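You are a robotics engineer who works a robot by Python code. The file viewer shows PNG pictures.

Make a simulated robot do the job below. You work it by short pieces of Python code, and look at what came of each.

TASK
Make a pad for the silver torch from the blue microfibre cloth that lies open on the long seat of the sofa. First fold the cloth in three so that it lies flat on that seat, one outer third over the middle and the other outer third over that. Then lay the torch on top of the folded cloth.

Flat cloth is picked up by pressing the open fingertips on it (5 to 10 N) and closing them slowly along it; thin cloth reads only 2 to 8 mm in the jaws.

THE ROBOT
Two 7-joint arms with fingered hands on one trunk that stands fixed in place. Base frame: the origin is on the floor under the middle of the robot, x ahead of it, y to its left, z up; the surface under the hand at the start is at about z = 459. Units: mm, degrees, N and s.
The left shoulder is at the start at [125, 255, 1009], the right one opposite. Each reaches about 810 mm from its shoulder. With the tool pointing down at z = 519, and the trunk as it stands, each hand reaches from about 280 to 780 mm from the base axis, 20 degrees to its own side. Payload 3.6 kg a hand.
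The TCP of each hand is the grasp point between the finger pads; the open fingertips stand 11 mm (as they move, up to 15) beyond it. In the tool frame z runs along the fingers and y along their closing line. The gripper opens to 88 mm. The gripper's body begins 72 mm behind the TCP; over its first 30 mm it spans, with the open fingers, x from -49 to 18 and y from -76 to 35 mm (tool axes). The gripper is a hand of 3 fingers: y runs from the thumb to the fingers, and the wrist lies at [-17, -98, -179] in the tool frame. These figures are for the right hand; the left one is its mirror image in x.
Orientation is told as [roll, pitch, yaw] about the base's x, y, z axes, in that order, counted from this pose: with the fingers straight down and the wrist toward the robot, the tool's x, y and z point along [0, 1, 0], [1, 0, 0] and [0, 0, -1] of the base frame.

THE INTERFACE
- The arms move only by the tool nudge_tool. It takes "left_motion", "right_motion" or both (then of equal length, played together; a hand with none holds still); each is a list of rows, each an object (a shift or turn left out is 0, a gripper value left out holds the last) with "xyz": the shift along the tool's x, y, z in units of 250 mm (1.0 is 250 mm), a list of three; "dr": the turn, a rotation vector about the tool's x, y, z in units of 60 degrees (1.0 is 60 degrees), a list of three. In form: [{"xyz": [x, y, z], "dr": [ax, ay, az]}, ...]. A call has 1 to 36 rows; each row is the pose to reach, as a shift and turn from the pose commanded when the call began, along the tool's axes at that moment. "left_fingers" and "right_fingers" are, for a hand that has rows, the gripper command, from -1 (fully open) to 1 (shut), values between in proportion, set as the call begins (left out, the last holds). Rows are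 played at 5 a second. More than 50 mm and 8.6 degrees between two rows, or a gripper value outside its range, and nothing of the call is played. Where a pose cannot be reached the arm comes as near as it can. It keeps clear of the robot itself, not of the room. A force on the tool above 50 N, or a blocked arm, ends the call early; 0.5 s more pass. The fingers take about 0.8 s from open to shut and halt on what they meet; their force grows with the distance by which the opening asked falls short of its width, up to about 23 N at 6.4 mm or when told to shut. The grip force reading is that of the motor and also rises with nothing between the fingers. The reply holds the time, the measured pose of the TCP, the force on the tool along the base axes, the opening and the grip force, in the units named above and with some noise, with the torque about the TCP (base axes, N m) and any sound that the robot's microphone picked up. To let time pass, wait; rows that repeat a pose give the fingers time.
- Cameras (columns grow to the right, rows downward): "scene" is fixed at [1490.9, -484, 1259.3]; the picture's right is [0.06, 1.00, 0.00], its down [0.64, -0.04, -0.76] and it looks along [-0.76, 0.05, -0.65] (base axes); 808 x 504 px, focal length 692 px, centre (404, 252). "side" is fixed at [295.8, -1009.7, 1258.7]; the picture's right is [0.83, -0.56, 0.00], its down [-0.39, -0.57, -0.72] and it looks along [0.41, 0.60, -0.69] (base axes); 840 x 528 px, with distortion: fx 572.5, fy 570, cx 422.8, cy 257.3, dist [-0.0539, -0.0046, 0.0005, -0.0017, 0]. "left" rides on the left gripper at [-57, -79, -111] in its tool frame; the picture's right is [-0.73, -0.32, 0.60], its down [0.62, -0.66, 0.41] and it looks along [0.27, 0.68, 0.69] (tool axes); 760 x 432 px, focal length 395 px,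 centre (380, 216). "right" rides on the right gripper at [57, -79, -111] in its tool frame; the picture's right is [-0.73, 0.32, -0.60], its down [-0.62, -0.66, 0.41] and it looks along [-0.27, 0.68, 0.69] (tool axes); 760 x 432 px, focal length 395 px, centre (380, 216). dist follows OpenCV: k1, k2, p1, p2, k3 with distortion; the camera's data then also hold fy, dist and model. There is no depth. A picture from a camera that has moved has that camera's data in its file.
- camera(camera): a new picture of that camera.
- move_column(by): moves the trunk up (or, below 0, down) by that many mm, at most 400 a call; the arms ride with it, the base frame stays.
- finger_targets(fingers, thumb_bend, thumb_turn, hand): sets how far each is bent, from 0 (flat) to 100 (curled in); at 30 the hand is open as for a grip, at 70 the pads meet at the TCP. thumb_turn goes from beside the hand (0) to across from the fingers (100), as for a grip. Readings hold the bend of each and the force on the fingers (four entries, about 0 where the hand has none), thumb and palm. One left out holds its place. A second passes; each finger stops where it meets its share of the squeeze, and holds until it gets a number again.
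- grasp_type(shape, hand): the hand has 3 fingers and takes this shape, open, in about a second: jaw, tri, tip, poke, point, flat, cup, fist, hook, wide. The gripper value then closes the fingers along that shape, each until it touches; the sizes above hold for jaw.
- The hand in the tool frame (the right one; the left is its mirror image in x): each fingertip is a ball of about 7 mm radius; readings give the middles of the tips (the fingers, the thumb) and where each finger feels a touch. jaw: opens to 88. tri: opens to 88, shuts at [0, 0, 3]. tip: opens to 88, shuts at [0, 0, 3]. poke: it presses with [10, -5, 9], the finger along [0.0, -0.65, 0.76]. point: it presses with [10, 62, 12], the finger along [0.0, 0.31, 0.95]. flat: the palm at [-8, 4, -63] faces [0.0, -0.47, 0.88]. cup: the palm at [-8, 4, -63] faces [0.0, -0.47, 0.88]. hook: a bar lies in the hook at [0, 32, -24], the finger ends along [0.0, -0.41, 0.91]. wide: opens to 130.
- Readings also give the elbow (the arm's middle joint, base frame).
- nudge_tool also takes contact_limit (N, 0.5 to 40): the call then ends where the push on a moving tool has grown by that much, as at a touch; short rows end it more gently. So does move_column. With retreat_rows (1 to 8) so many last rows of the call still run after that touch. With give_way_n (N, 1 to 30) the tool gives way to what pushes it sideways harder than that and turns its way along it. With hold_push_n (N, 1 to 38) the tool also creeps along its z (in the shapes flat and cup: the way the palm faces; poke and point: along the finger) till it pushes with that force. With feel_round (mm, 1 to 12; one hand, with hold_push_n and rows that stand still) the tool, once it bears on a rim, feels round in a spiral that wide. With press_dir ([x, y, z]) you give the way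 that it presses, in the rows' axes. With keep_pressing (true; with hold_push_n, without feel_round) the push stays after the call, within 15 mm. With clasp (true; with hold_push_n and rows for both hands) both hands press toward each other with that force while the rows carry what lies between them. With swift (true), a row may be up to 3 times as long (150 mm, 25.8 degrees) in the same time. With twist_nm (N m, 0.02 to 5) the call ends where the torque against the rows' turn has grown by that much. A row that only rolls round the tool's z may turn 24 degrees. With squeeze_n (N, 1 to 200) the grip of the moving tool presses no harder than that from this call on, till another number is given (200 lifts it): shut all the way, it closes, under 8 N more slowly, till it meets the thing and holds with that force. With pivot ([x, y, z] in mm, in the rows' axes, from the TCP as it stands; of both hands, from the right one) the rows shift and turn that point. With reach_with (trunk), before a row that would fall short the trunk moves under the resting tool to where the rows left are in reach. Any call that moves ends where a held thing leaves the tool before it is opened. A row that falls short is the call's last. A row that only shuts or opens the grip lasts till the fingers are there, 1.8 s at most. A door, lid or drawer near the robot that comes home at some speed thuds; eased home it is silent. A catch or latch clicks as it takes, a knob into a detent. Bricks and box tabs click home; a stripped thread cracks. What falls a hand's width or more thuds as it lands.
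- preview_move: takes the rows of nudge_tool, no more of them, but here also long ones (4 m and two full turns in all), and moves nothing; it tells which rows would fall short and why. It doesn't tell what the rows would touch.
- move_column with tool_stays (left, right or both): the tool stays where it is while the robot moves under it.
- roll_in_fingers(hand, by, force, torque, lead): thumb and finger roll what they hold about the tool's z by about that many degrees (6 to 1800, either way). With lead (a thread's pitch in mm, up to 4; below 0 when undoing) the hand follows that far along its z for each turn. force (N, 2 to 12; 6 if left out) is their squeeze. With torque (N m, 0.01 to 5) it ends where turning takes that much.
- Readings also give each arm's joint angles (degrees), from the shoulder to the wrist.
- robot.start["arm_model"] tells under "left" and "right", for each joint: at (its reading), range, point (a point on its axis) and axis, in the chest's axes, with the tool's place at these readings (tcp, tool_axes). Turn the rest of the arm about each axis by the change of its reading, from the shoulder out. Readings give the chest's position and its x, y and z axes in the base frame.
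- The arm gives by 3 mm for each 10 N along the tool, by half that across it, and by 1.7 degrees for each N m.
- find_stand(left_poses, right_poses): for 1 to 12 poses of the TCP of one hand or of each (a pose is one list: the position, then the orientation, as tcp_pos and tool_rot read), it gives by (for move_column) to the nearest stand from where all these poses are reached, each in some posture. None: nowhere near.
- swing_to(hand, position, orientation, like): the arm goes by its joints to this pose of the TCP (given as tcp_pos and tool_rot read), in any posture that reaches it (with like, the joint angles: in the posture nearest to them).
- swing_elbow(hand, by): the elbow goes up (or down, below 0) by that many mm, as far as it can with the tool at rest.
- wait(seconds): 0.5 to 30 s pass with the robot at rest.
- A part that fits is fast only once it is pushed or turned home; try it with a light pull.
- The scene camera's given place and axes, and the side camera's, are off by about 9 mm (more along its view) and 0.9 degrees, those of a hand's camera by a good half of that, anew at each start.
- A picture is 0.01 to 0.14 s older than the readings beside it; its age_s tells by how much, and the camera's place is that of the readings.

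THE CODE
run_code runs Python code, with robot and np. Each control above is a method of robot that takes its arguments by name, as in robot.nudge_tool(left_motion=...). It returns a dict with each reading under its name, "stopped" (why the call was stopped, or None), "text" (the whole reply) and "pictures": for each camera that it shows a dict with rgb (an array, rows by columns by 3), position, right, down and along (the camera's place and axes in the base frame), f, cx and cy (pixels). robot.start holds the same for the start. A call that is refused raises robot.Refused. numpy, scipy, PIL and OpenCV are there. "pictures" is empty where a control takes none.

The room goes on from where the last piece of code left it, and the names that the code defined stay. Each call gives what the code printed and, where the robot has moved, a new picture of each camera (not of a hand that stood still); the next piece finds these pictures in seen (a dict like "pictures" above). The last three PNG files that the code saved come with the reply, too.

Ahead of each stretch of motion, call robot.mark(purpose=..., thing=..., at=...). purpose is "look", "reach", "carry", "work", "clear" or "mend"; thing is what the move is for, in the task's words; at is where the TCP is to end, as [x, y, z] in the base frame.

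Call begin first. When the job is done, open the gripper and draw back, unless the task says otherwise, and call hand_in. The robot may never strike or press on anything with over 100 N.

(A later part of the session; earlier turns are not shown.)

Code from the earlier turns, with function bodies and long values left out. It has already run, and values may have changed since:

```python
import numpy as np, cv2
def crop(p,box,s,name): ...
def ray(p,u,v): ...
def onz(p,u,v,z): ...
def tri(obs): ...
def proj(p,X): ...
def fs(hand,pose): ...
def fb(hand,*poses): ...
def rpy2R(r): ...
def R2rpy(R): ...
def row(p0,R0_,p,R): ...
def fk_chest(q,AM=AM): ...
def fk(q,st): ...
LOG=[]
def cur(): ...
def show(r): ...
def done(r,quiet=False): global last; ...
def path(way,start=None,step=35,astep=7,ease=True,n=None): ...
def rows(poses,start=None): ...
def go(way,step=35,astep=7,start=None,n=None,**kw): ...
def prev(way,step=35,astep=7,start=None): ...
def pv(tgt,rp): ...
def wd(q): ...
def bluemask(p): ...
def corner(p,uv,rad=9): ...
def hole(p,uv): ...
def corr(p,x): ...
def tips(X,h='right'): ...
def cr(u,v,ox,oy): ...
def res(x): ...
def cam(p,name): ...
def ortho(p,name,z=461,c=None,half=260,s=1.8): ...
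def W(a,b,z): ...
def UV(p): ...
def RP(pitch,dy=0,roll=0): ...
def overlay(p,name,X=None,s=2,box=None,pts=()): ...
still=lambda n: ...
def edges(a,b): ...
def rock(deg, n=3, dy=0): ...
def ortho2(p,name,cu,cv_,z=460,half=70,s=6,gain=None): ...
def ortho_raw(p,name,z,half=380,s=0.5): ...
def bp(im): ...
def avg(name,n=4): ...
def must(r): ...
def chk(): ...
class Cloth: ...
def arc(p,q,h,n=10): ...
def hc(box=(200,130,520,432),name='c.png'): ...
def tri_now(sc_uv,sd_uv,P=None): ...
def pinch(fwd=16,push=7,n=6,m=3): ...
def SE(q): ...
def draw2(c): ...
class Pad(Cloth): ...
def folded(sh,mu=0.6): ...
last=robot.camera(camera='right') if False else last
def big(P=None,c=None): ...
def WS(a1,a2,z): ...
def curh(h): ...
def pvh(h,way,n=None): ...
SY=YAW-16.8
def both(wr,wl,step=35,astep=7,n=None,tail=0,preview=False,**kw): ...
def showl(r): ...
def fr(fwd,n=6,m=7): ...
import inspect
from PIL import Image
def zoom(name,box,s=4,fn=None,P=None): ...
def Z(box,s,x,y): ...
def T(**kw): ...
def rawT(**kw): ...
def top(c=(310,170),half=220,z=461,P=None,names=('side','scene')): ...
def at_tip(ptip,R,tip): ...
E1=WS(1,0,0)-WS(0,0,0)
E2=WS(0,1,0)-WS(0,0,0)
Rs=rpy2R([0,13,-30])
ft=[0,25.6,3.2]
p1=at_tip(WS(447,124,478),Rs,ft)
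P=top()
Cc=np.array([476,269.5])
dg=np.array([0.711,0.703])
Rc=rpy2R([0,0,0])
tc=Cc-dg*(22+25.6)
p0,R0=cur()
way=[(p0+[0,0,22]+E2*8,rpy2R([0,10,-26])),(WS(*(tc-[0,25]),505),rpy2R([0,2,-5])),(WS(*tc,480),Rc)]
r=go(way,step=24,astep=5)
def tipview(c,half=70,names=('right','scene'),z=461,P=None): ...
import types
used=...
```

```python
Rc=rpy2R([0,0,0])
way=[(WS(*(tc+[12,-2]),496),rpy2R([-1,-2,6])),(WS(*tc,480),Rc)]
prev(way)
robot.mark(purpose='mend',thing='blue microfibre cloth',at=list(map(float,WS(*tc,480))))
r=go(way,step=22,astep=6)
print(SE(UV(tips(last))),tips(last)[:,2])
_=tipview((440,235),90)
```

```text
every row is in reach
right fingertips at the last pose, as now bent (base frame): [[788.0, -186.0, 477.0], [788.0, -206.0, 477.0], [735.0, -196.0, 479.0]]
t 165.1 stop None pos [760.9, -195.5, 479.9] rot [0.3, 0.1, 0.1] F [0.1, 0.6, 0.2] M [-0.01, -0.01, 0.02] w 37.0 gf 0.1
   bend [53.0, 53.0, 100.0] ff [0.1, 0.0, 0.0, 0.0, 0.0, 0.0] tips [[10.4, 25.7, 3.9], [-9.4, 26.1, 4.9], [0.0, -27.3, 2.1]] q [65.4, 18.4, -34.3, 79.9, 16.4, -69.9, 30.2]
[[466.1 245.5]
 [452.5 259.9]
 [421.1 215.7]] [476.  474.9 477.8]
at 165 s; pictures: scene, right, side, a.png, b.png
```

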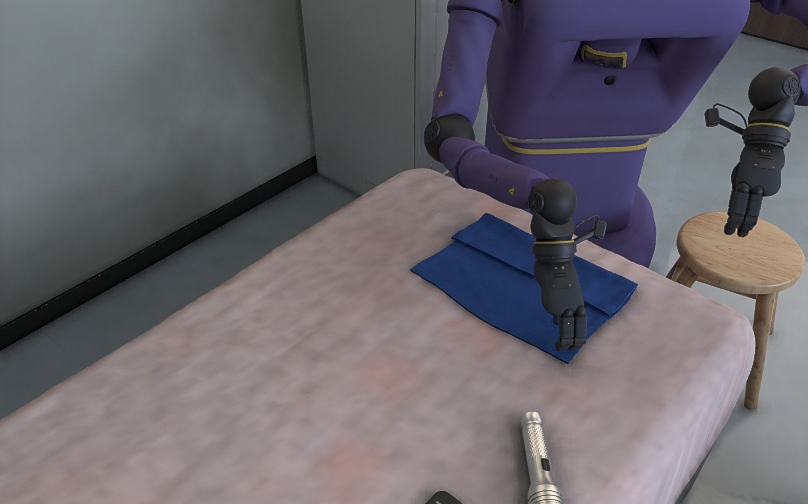

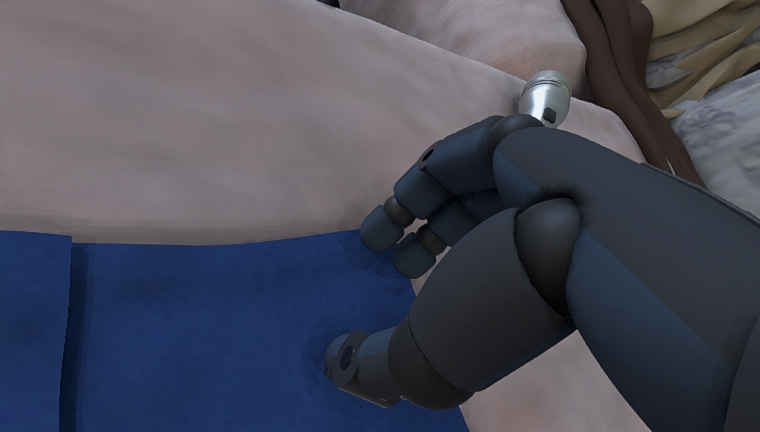

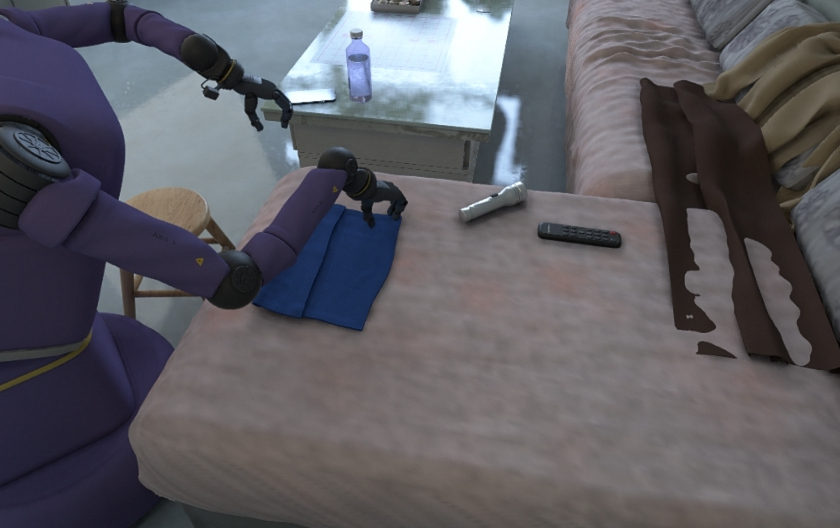

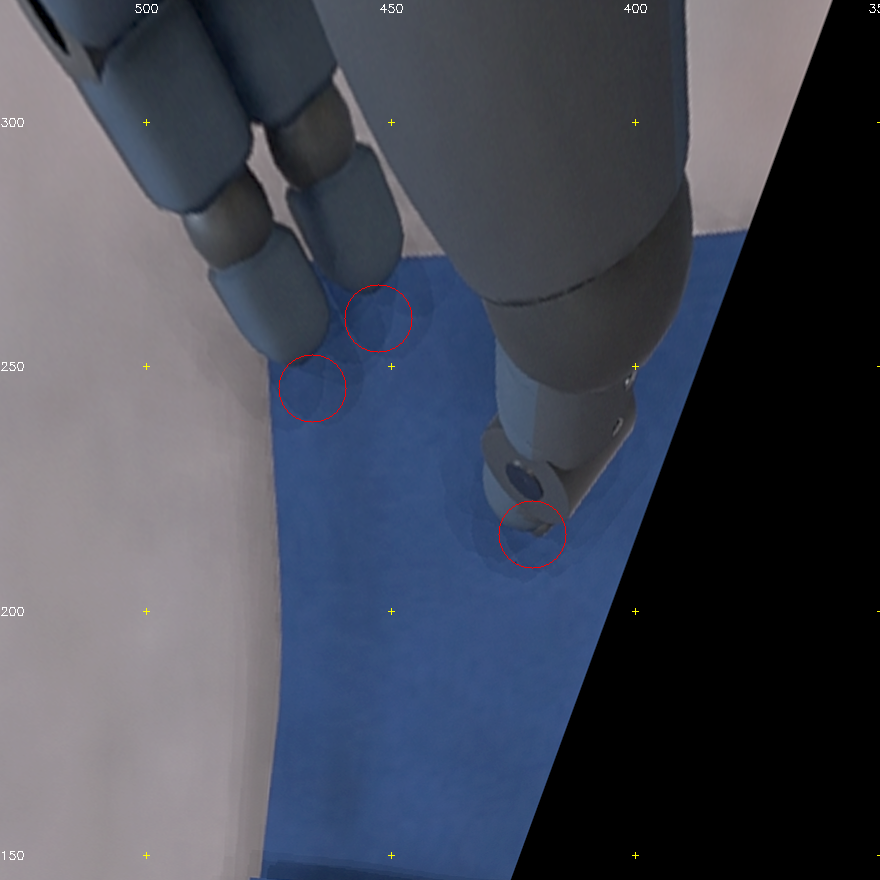

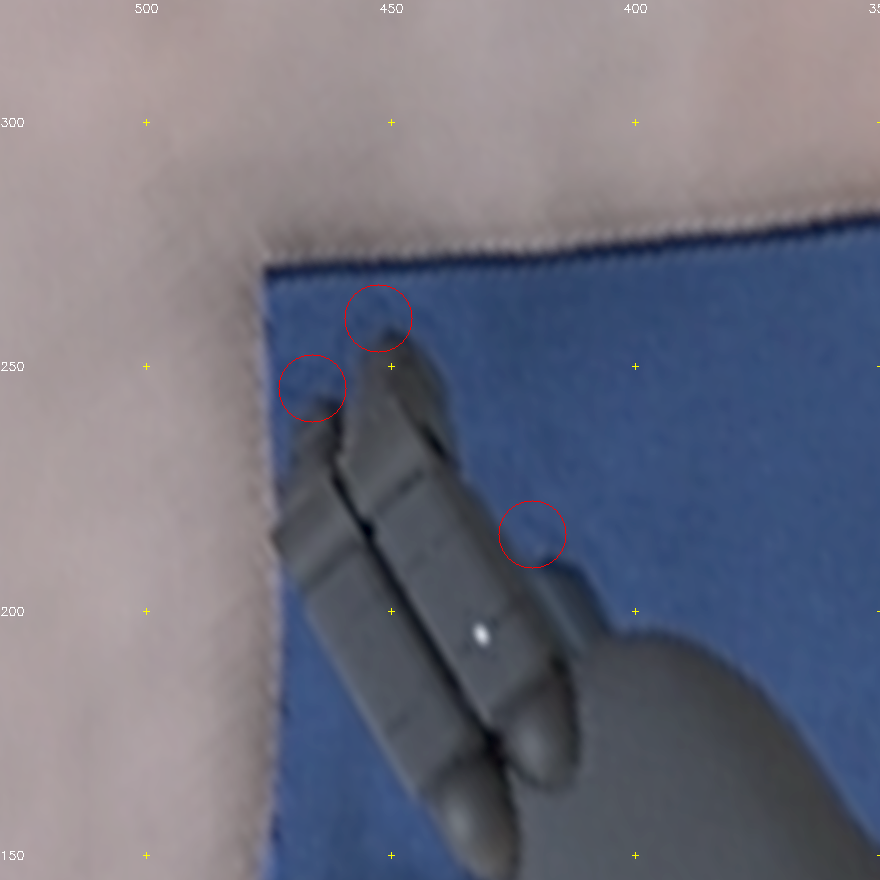

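```python
robot.mark(purpose='reach',thing='blue microfibre cloth',at=list(map(float,WS(*tc,472))))
dd=cur()[1].T@(-1*E1+0.5*E2)
r=done(robot.nudge_tool(right_motion=[{'xyz':list(map(float,(dd+[0,0,3])/250)),'dr':[0,0,0]}]*6,hold_push_n=7))
print(SE(UV(tips(last))),tips(last)[:,2])
def pinch2(back=14,n0=6,n=6,m=4,push=7):
    rr=still(n0)+[{'xyz':[0,-back*(i+1)/n/250,0],'dr':[0,0,0]} for i in range(n)];rr+=[rr[-1]]*m
    r=done(robot.nudge_tool(right_motion=rr,right_fingers=1,hold_push_n=push));print(SE(UV(tips(last))),tips(last)[:,2]);return r
if not r['stopped'] and max(r['right_finger forces'])<0.5 and r['right_wrist_force'][2]>4:
    r=pinch2()
_=tipview((440,235),90)
```

```text
t 166.5 stop None pos [761.5, -196.1, 473.0] rot [0.4, -0.1, 0.0] F [-2.7, 0.1, 8.0] M [0.0, 0.04, -0.03] w 38.1 gf 0.0
   bend [54.0, 52.0, 100.0] ff [0.1, 0.1, 0.0, 0.0, 0.0, 0.0] tips [[9.6, 25.0, 3.0], [-10.9, 25.0, 2.7], [0.1, -28.4, 2.7]] q [64.8, 18.2, -34.4, 78.7, 16.0, -68.1, 30.1]
[[465.1 246.5]
 [450.6 261. ]
 [420.4 215.7]] [470.1 470.3 470.3]
t 170.2 stop None pos [749.6, -196.5, 471.6] rot [0.5, -0.5, 0.2] F [3.3, 0.1, 9.0] M [0.04, -0.05, 0.02] w 1.1 gf 23.3
   bend [72.0, 64.0, 100.0] ff [0.0, 0.0, 0.0, 0.0, 0.0, 0.0] tips [[10.3, 2.7, 3.1], [-10.8, 2.9, 3.2], [1.0, -10.1, 1.0]] q [62.6, 19.3, -34.2, 82.6, 15.3, -69.1, 31.2]
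[[441.  222.2]
 [426.3 237.4]
 [425.3 219.8]] [468.6 468.3 470.5]
at 170 s; pictures: scene, right, side, a.png, b.png
```

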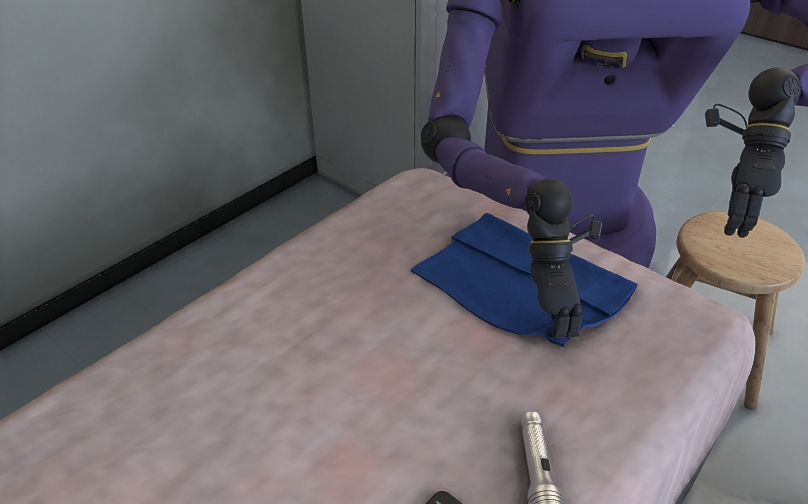

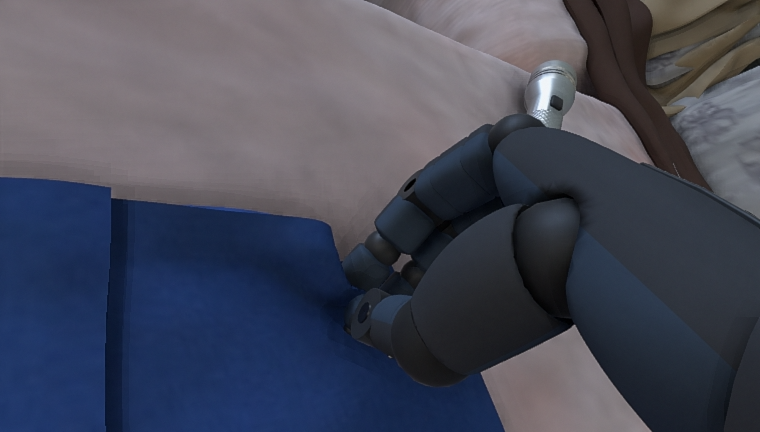

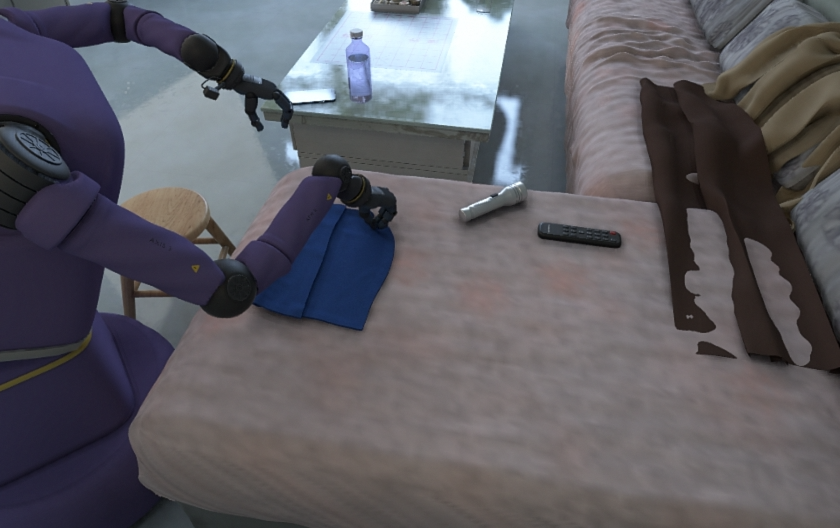

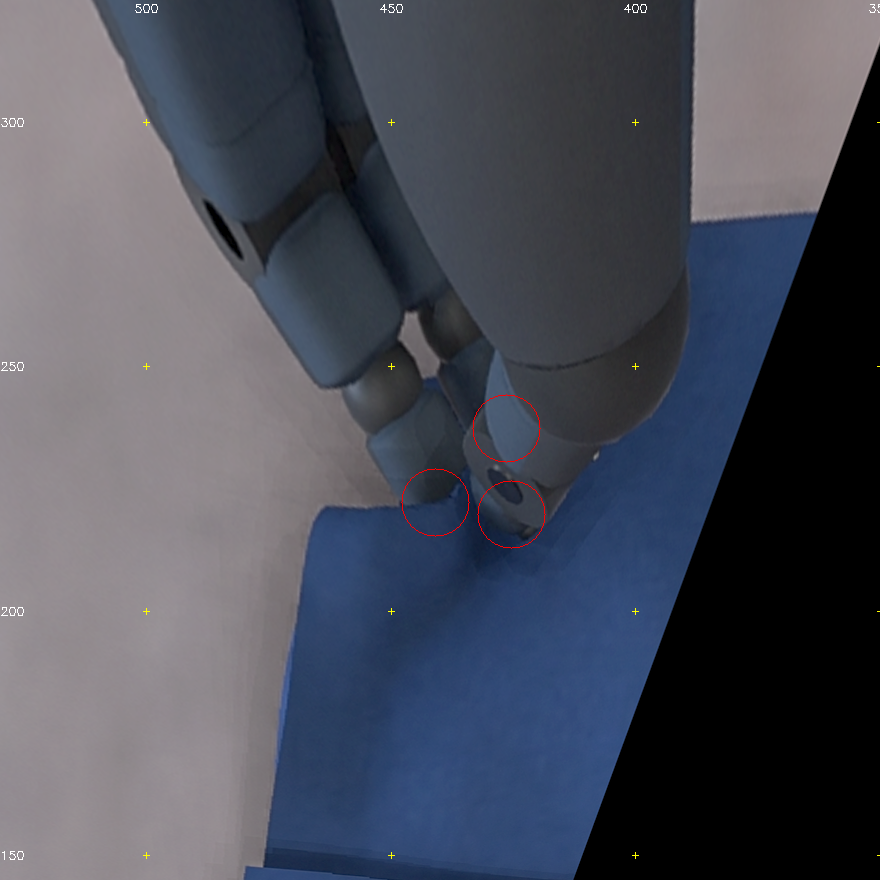

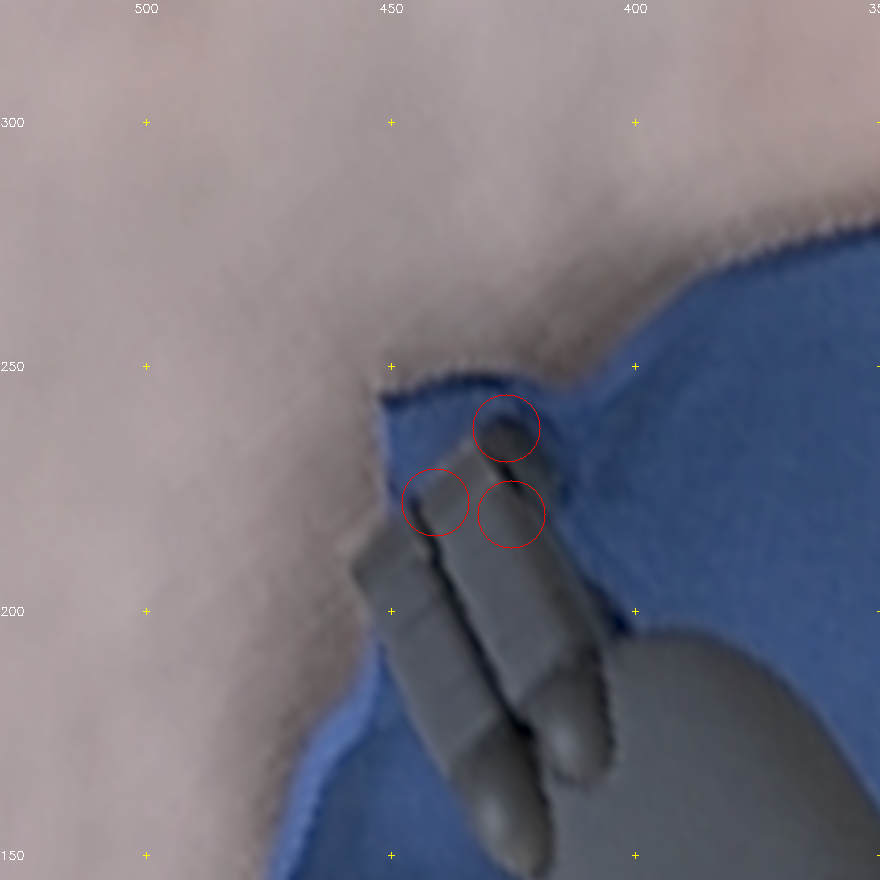

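```python
print(SE(UV(cur()[0])))
wr=[(WS(430,212,503),rpy2R([0,-4,-14])),(WS(432,170,528),rpy2R([0,-10,-48])),(WS(435,125,513),rpy2R([0,-14,-80])),(WS(436,104,488),rpy2R([0,-14,-95]))]
wl=[(np.array([660,230,620.]),rpy2R([0,-5,-10]))]
both(wr,wl,step=14,astep=5.5,preview=True)
print(len(path(wr,None,14,5.5)))
```

```text
[431.8 227.6]
every row is in reach
20
at 170 s; pictures: scene, side
```

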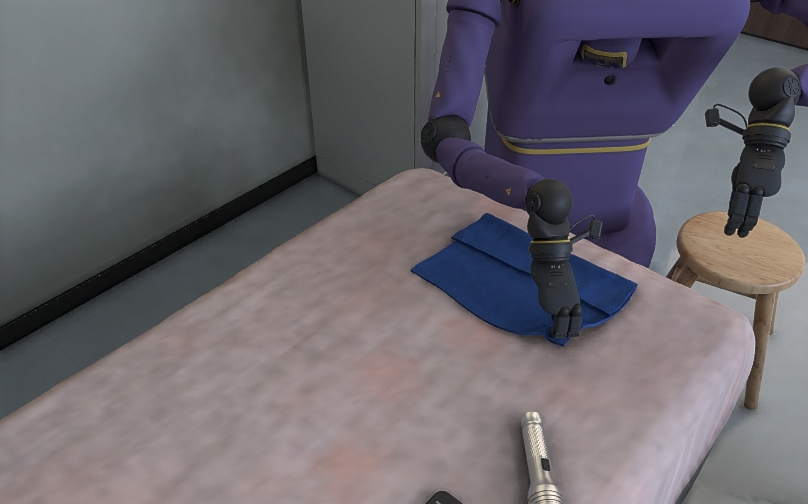

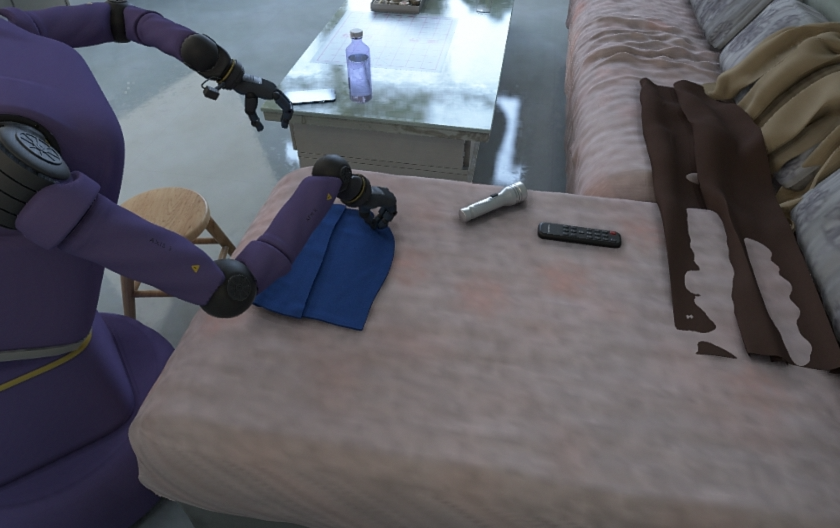

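```python
wr[-1]=(WS(436,106,492),rpy2R([0,-14,-95]))
robot.mark(purpose='work',thing='blue microfibre cloth',at=list(map(float,wr[-1][0])))
r=both(wr,wl,step=14,astep=5.5)
P=top();zoom('scene',(400,190,650,380),5,P=P)
```

```text
t 176.7 stop None pos [663.8, -107.1, 488.5] rot [-0.7, -14.2, -94.8] F [0.5, 0.8, 1.5] M [0.01, -0.04, 0.01] w 0.0 gf 23.0
   bend [72.0, 65.0, 100.0] ff [0.2, 0.0, 0.1, 0.1, 0.0, 0.0] tips [[10.1, 2.3, 4.0], [-10.3, 2.0, 3.5], [-2.1, -11.1, 0.6]] q [98.1, -9.1, -101.0, 43.6, 56.9, -115.8, 149.4]
 L pos [662.1, 232.5, 617.9] [0.1, -4.8, -10.1] F [0.4, -0.7, -0.1] w 36.5 gf 0.1 ff [0.0, 0.1, 0.0, 0.2, 0.1, 0.0] tips [[-10.3, 25.9, 3.1], [10.3, 26.2, 3.8], [0.6, -27.3, 3.1]] q [102.5, 58.1, -82.7, 119.1, 44.7, -63.7, 59.2] el [380.1, 501.6, 806.2]
 R tips [[-170.0, 276.0, 485.0], [-189.0, 269.0, 486.0], [-187.0, 284.0, 485.0]]  L tips [[-316.0, 571.0, 617.0], [-322.0, 591.0, 616.0], [-370.0, 565.0, 613.0]]
at 177 s; pictures: scene, right, left, side, a.png, b.png, scene_z.png
```

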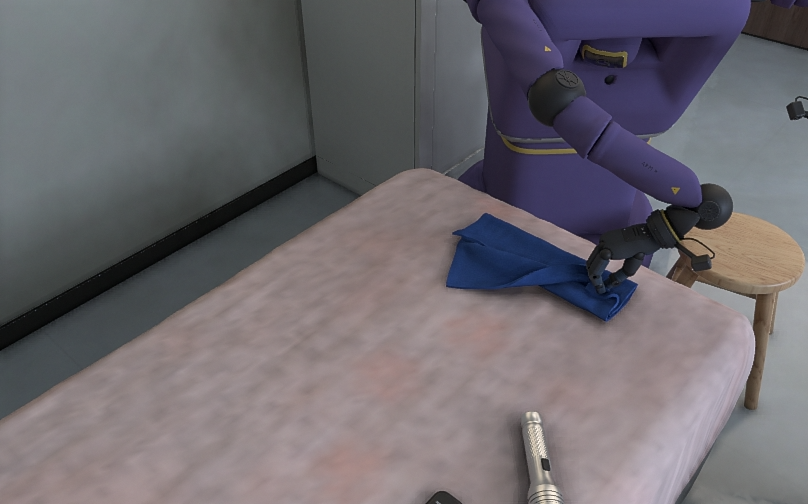

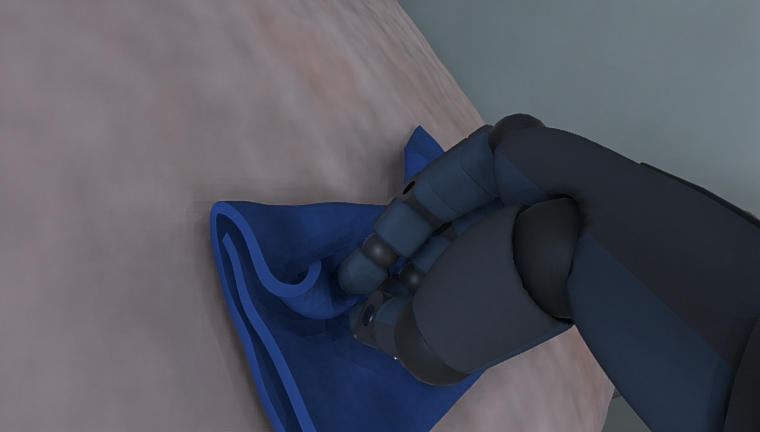

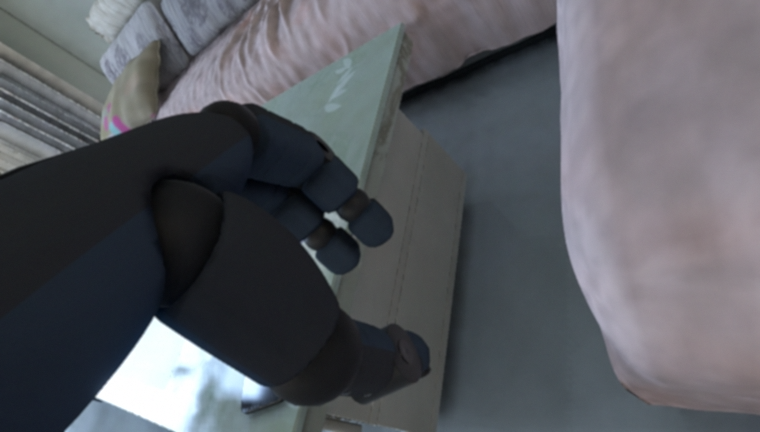

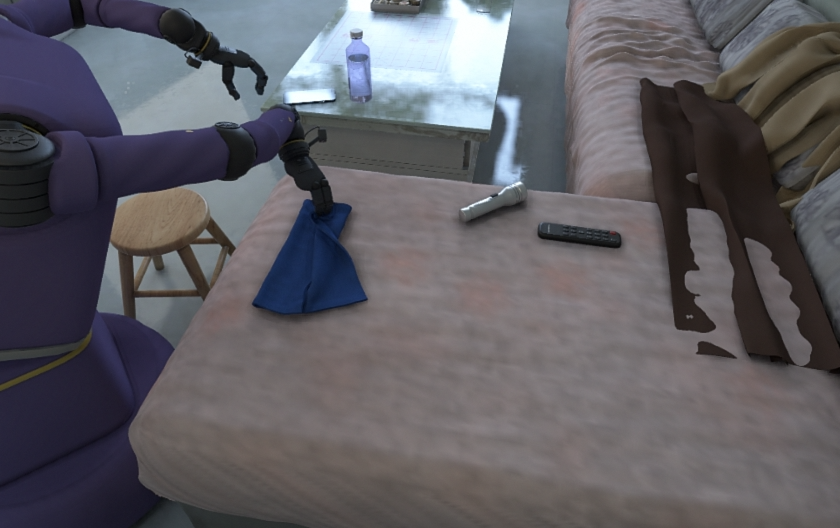

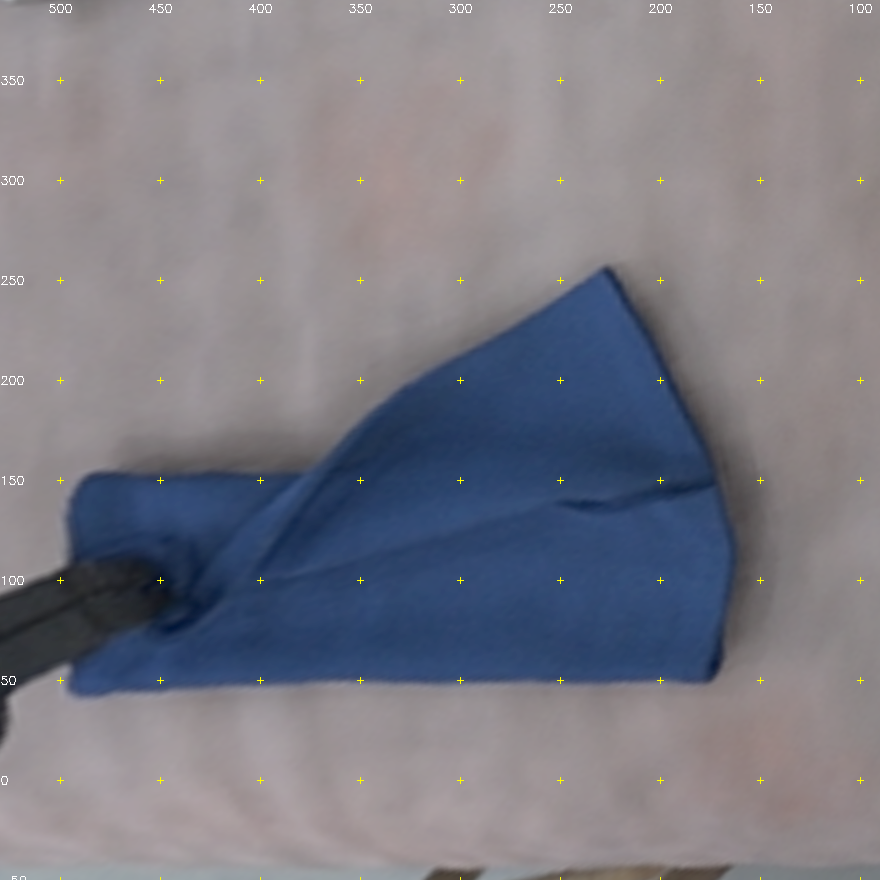

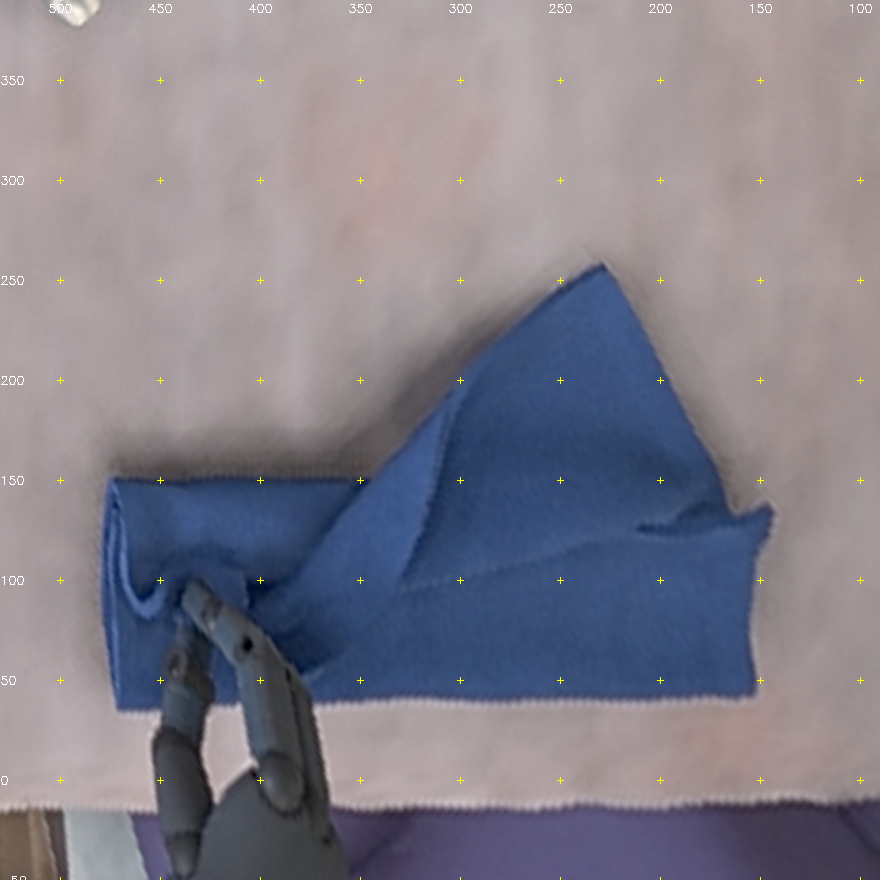

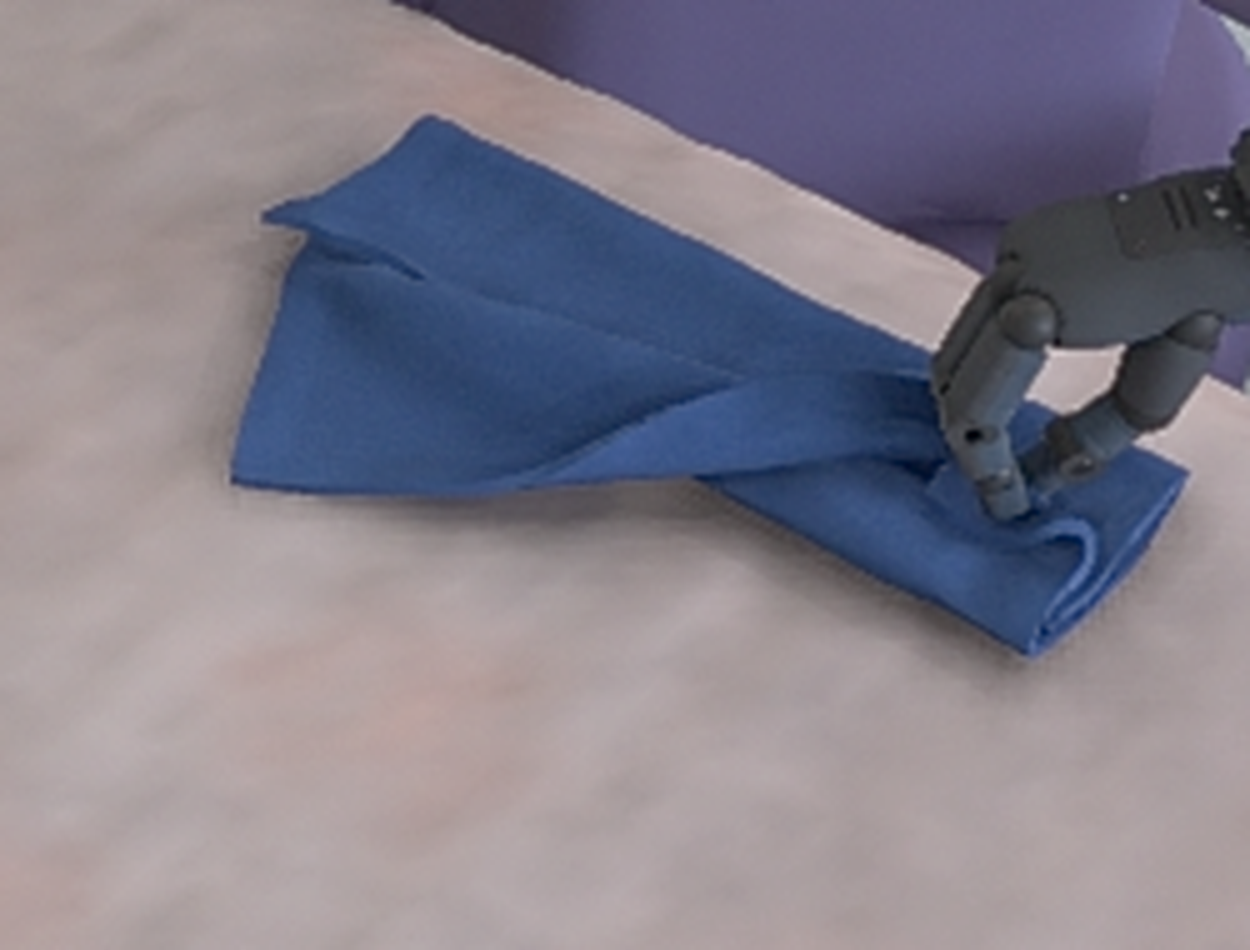

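```python
pc_,Rc_=cur();s0=SE(UV(pc_));print(s0,pc_[2])
sw=np.array([0.6,-0.8])
way=[(WS(*(s0+sw*25),491),rpy2R([0,-9,-93])),(WS(*(s0+sw*66),494),rpy2R([0,-3,-90])),(WS(*(s0+sw*80),520),rpy2R([0,-3,-86]))]
ps=[cur()]+path(way,step=12,astep=4)
t=robot.preview_move(right_motion=rows(ps))['text'];print(t[:300],len(ps))
if t.startswith('every'):
    robot.mark(purpose='work',thing='blue microfibre cloth',at=list(map(float,way[-1][0])))
    r=done(robot.nudge_tool(right_motion=rows(ps),right_fingers=0.72))
    P=top();zoom('scene',(400,190,650,380),5,P=P)
```

```text
[433.7 103.7] 488.5
every row is in reach
right fingertips at the last pose, as now bent (base frame): [[664.0, -29.0, 516.0], [644.0, -30.0, 516.0], [651.0, -17.0, 517.0]] 11
t 179.9 stop None pos [653.0, -28.6, 518.5] rot [0.1, -3.3, -86.2] F [0.9, -0.1, -0.4] M [0.03, 0.0, -0.04] w 18.9 gf 0.1
   bend [62.0, 62.0, 100.0] ff [0.0, 0.1, 0.0, 0.0, 0.1, 0.1] tips [[9.9, 17.1, 3.2], [-10.1, 16.8, 3.0], [0.7, -16.6, 1.8]] q [100.4, -10.6, -94.4, 53.8, 56.9, -114.5, 150.2]
at 180 s; pictures: scene, right, side, a.png, b.png, scene_z.png
```

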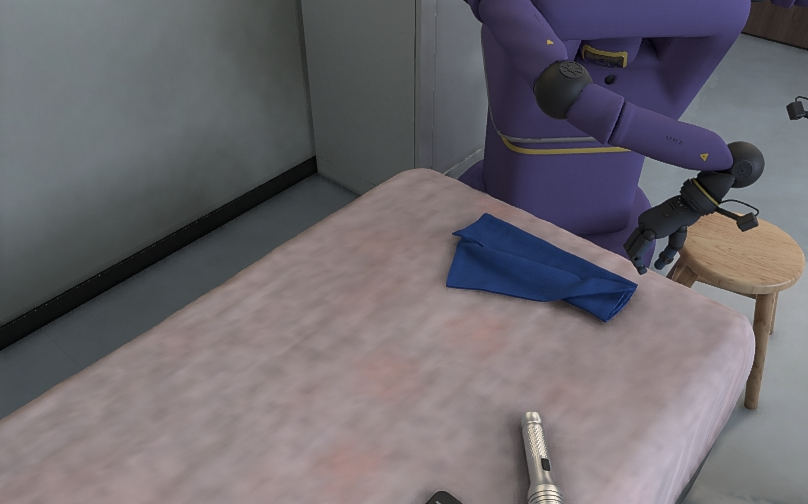

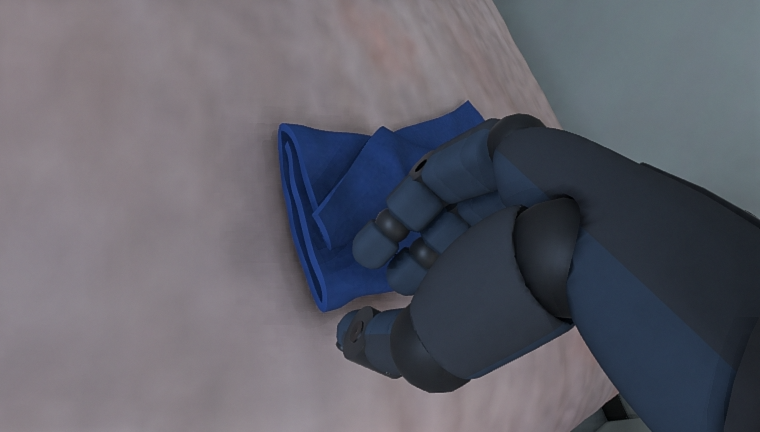

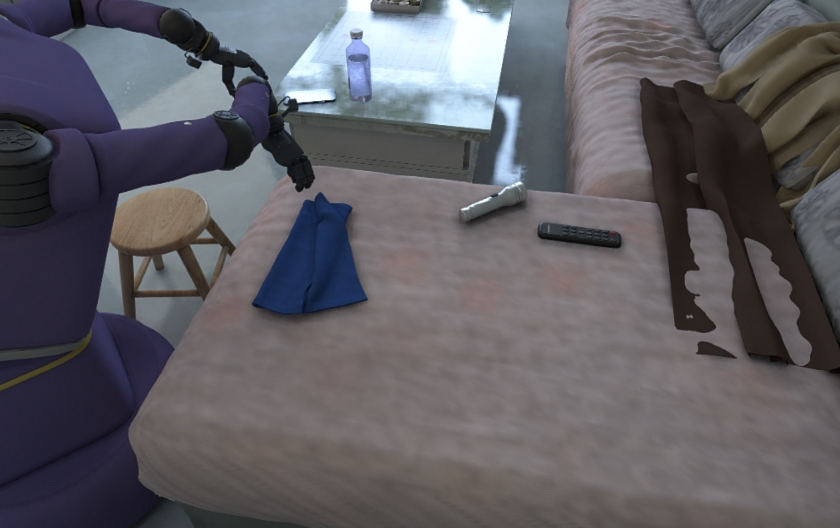

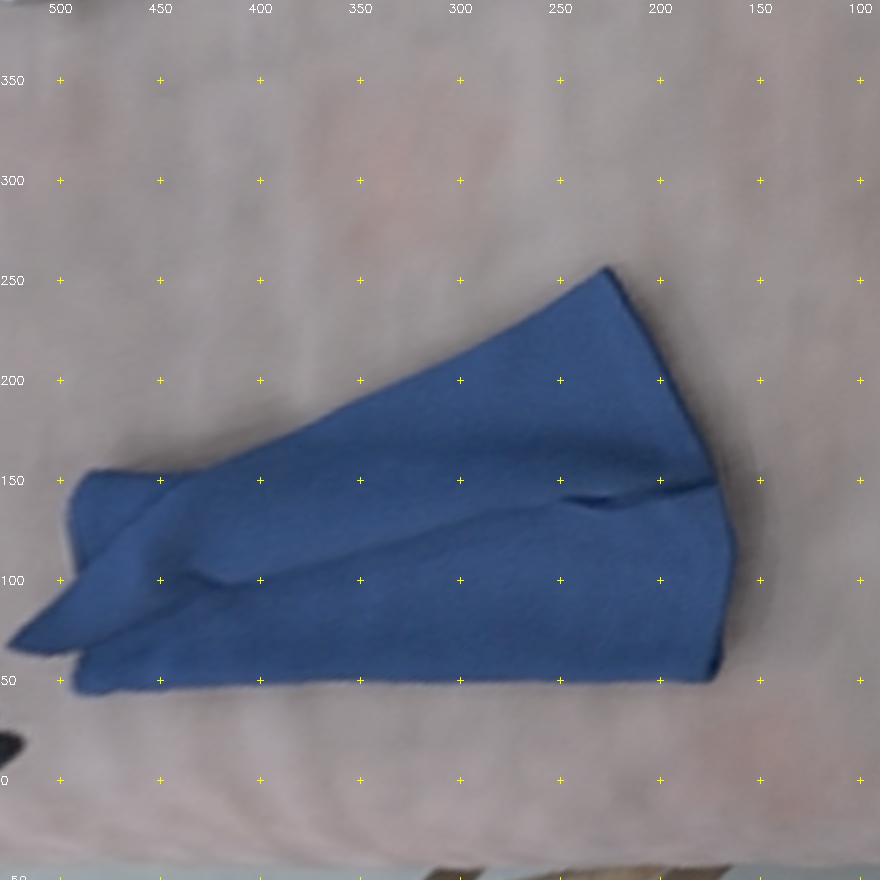

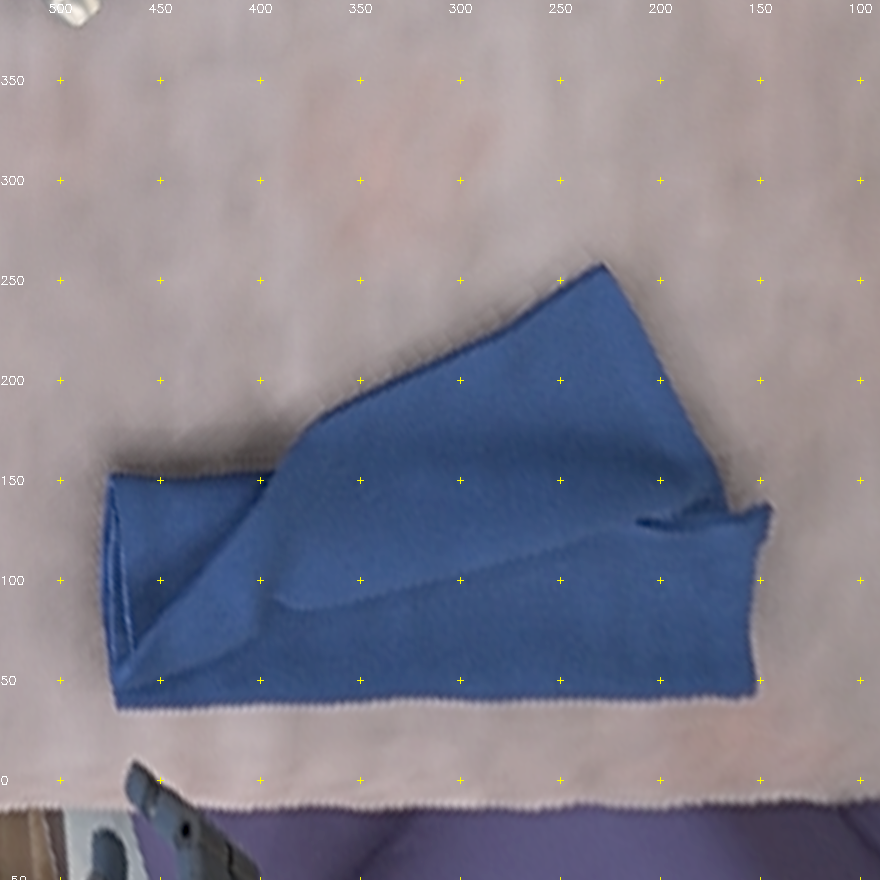

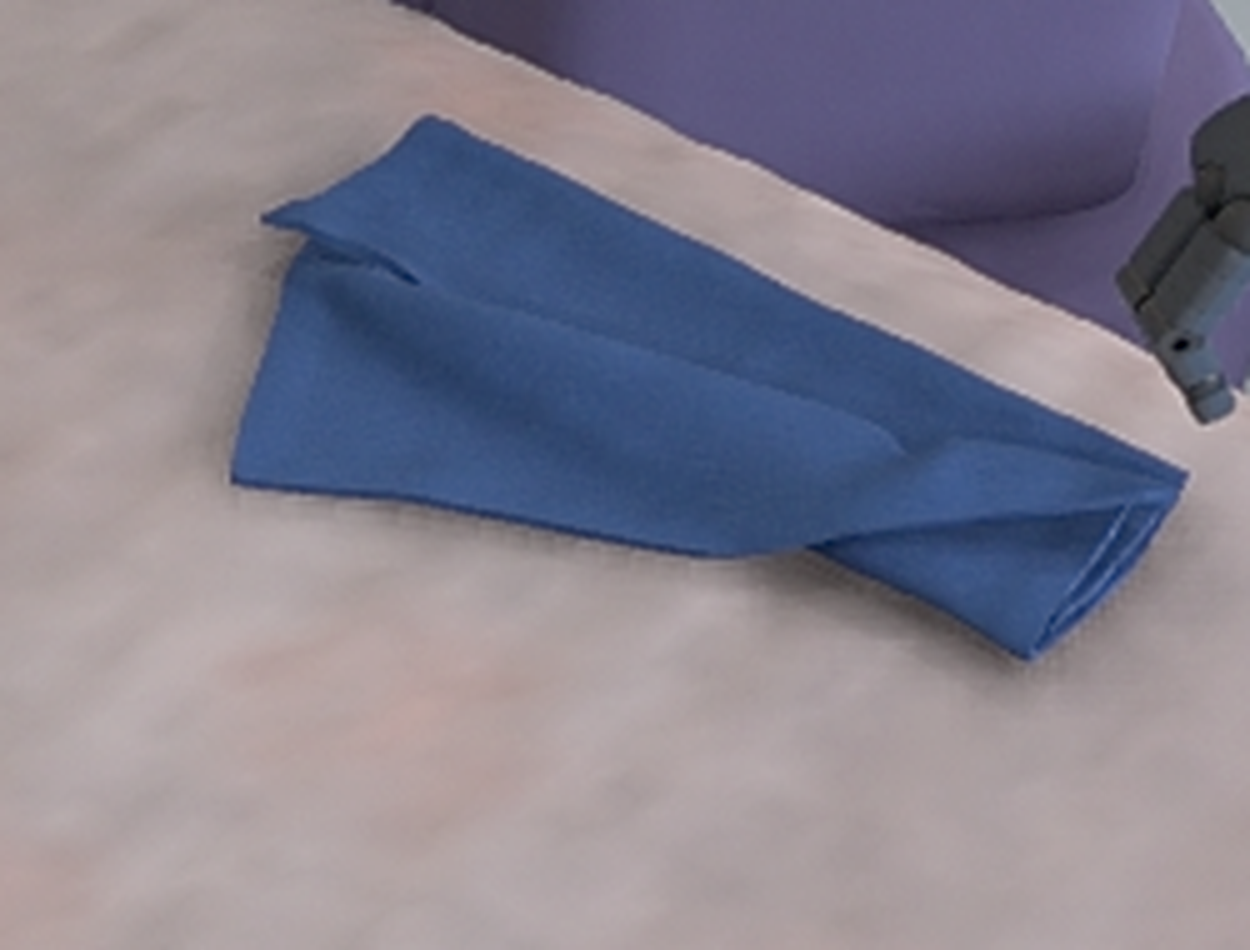

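```python
zoom('side',(240,180,400,330),6,P=P)
X,e=tri([(cam(P['scene'],'scene'),*corner(P['scene'],np.array([446.,287.]))),(cam(P['side'],'side'),*corner(P['side'],np.array([368.,300.])))]);Dc=SE(UV(X));print(Dc,X[2],e)
dD=np.array([-0.278,0.961]);yD=SY-16.1
tD=Dc-dD*(23+25.6);print(tD)
wayD=[(WS(400,100,545),rpy2R([0,-2,-78])),(WS(275,195,520),rpy2R([0,0,-64])),(WS(*tD,481),rpy2R([0,0,yD]))]
prev(wayD)
fold=[(WS(236,188,505),rpy2R([0,-4,-52])),(WS(222,160,530),rpy2R([0,-9,-30])),(WS(208,122,515),rpy2R([0,-12,-6])),(WS(200,104,491),rpy2R([0,-12,5])),(WS(160,52,494),rpy2R([0,-3,0])),(WS(152,42,515),rpy2R([0,-3,0]))]
prev(wayD+fold,step=40,astep=8)
```

```text
[228.  255.4] 459.51732663964214 [0.3, 0.3]
[241.5 208.7]
every row is in reach
right fingertips at the last pose, as now bent (base frame): [[619.0, -326.0, 477.0], [601.0, -335.0, 477.0], [594.0, -301.0, 478.0]]
right hand would fall short: row 19, 20, 21 (row 19: joint 4 at its end (1 is at the shoulder); short by 11.0 mm and 2.0 degrees; the last pose is in reach with the trunk moved by 50.0 mm; with reach_with the robot looks for a place from which the rows are in reach)
right fingertips at the last pose, as now bent (base frame): [[438.0, -250.0, 513.0], [438.0, -270.0, 513.0], [404.0, -260.0, 512.0]]
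at 180 s; pictures: scene, side, side_z.png
```

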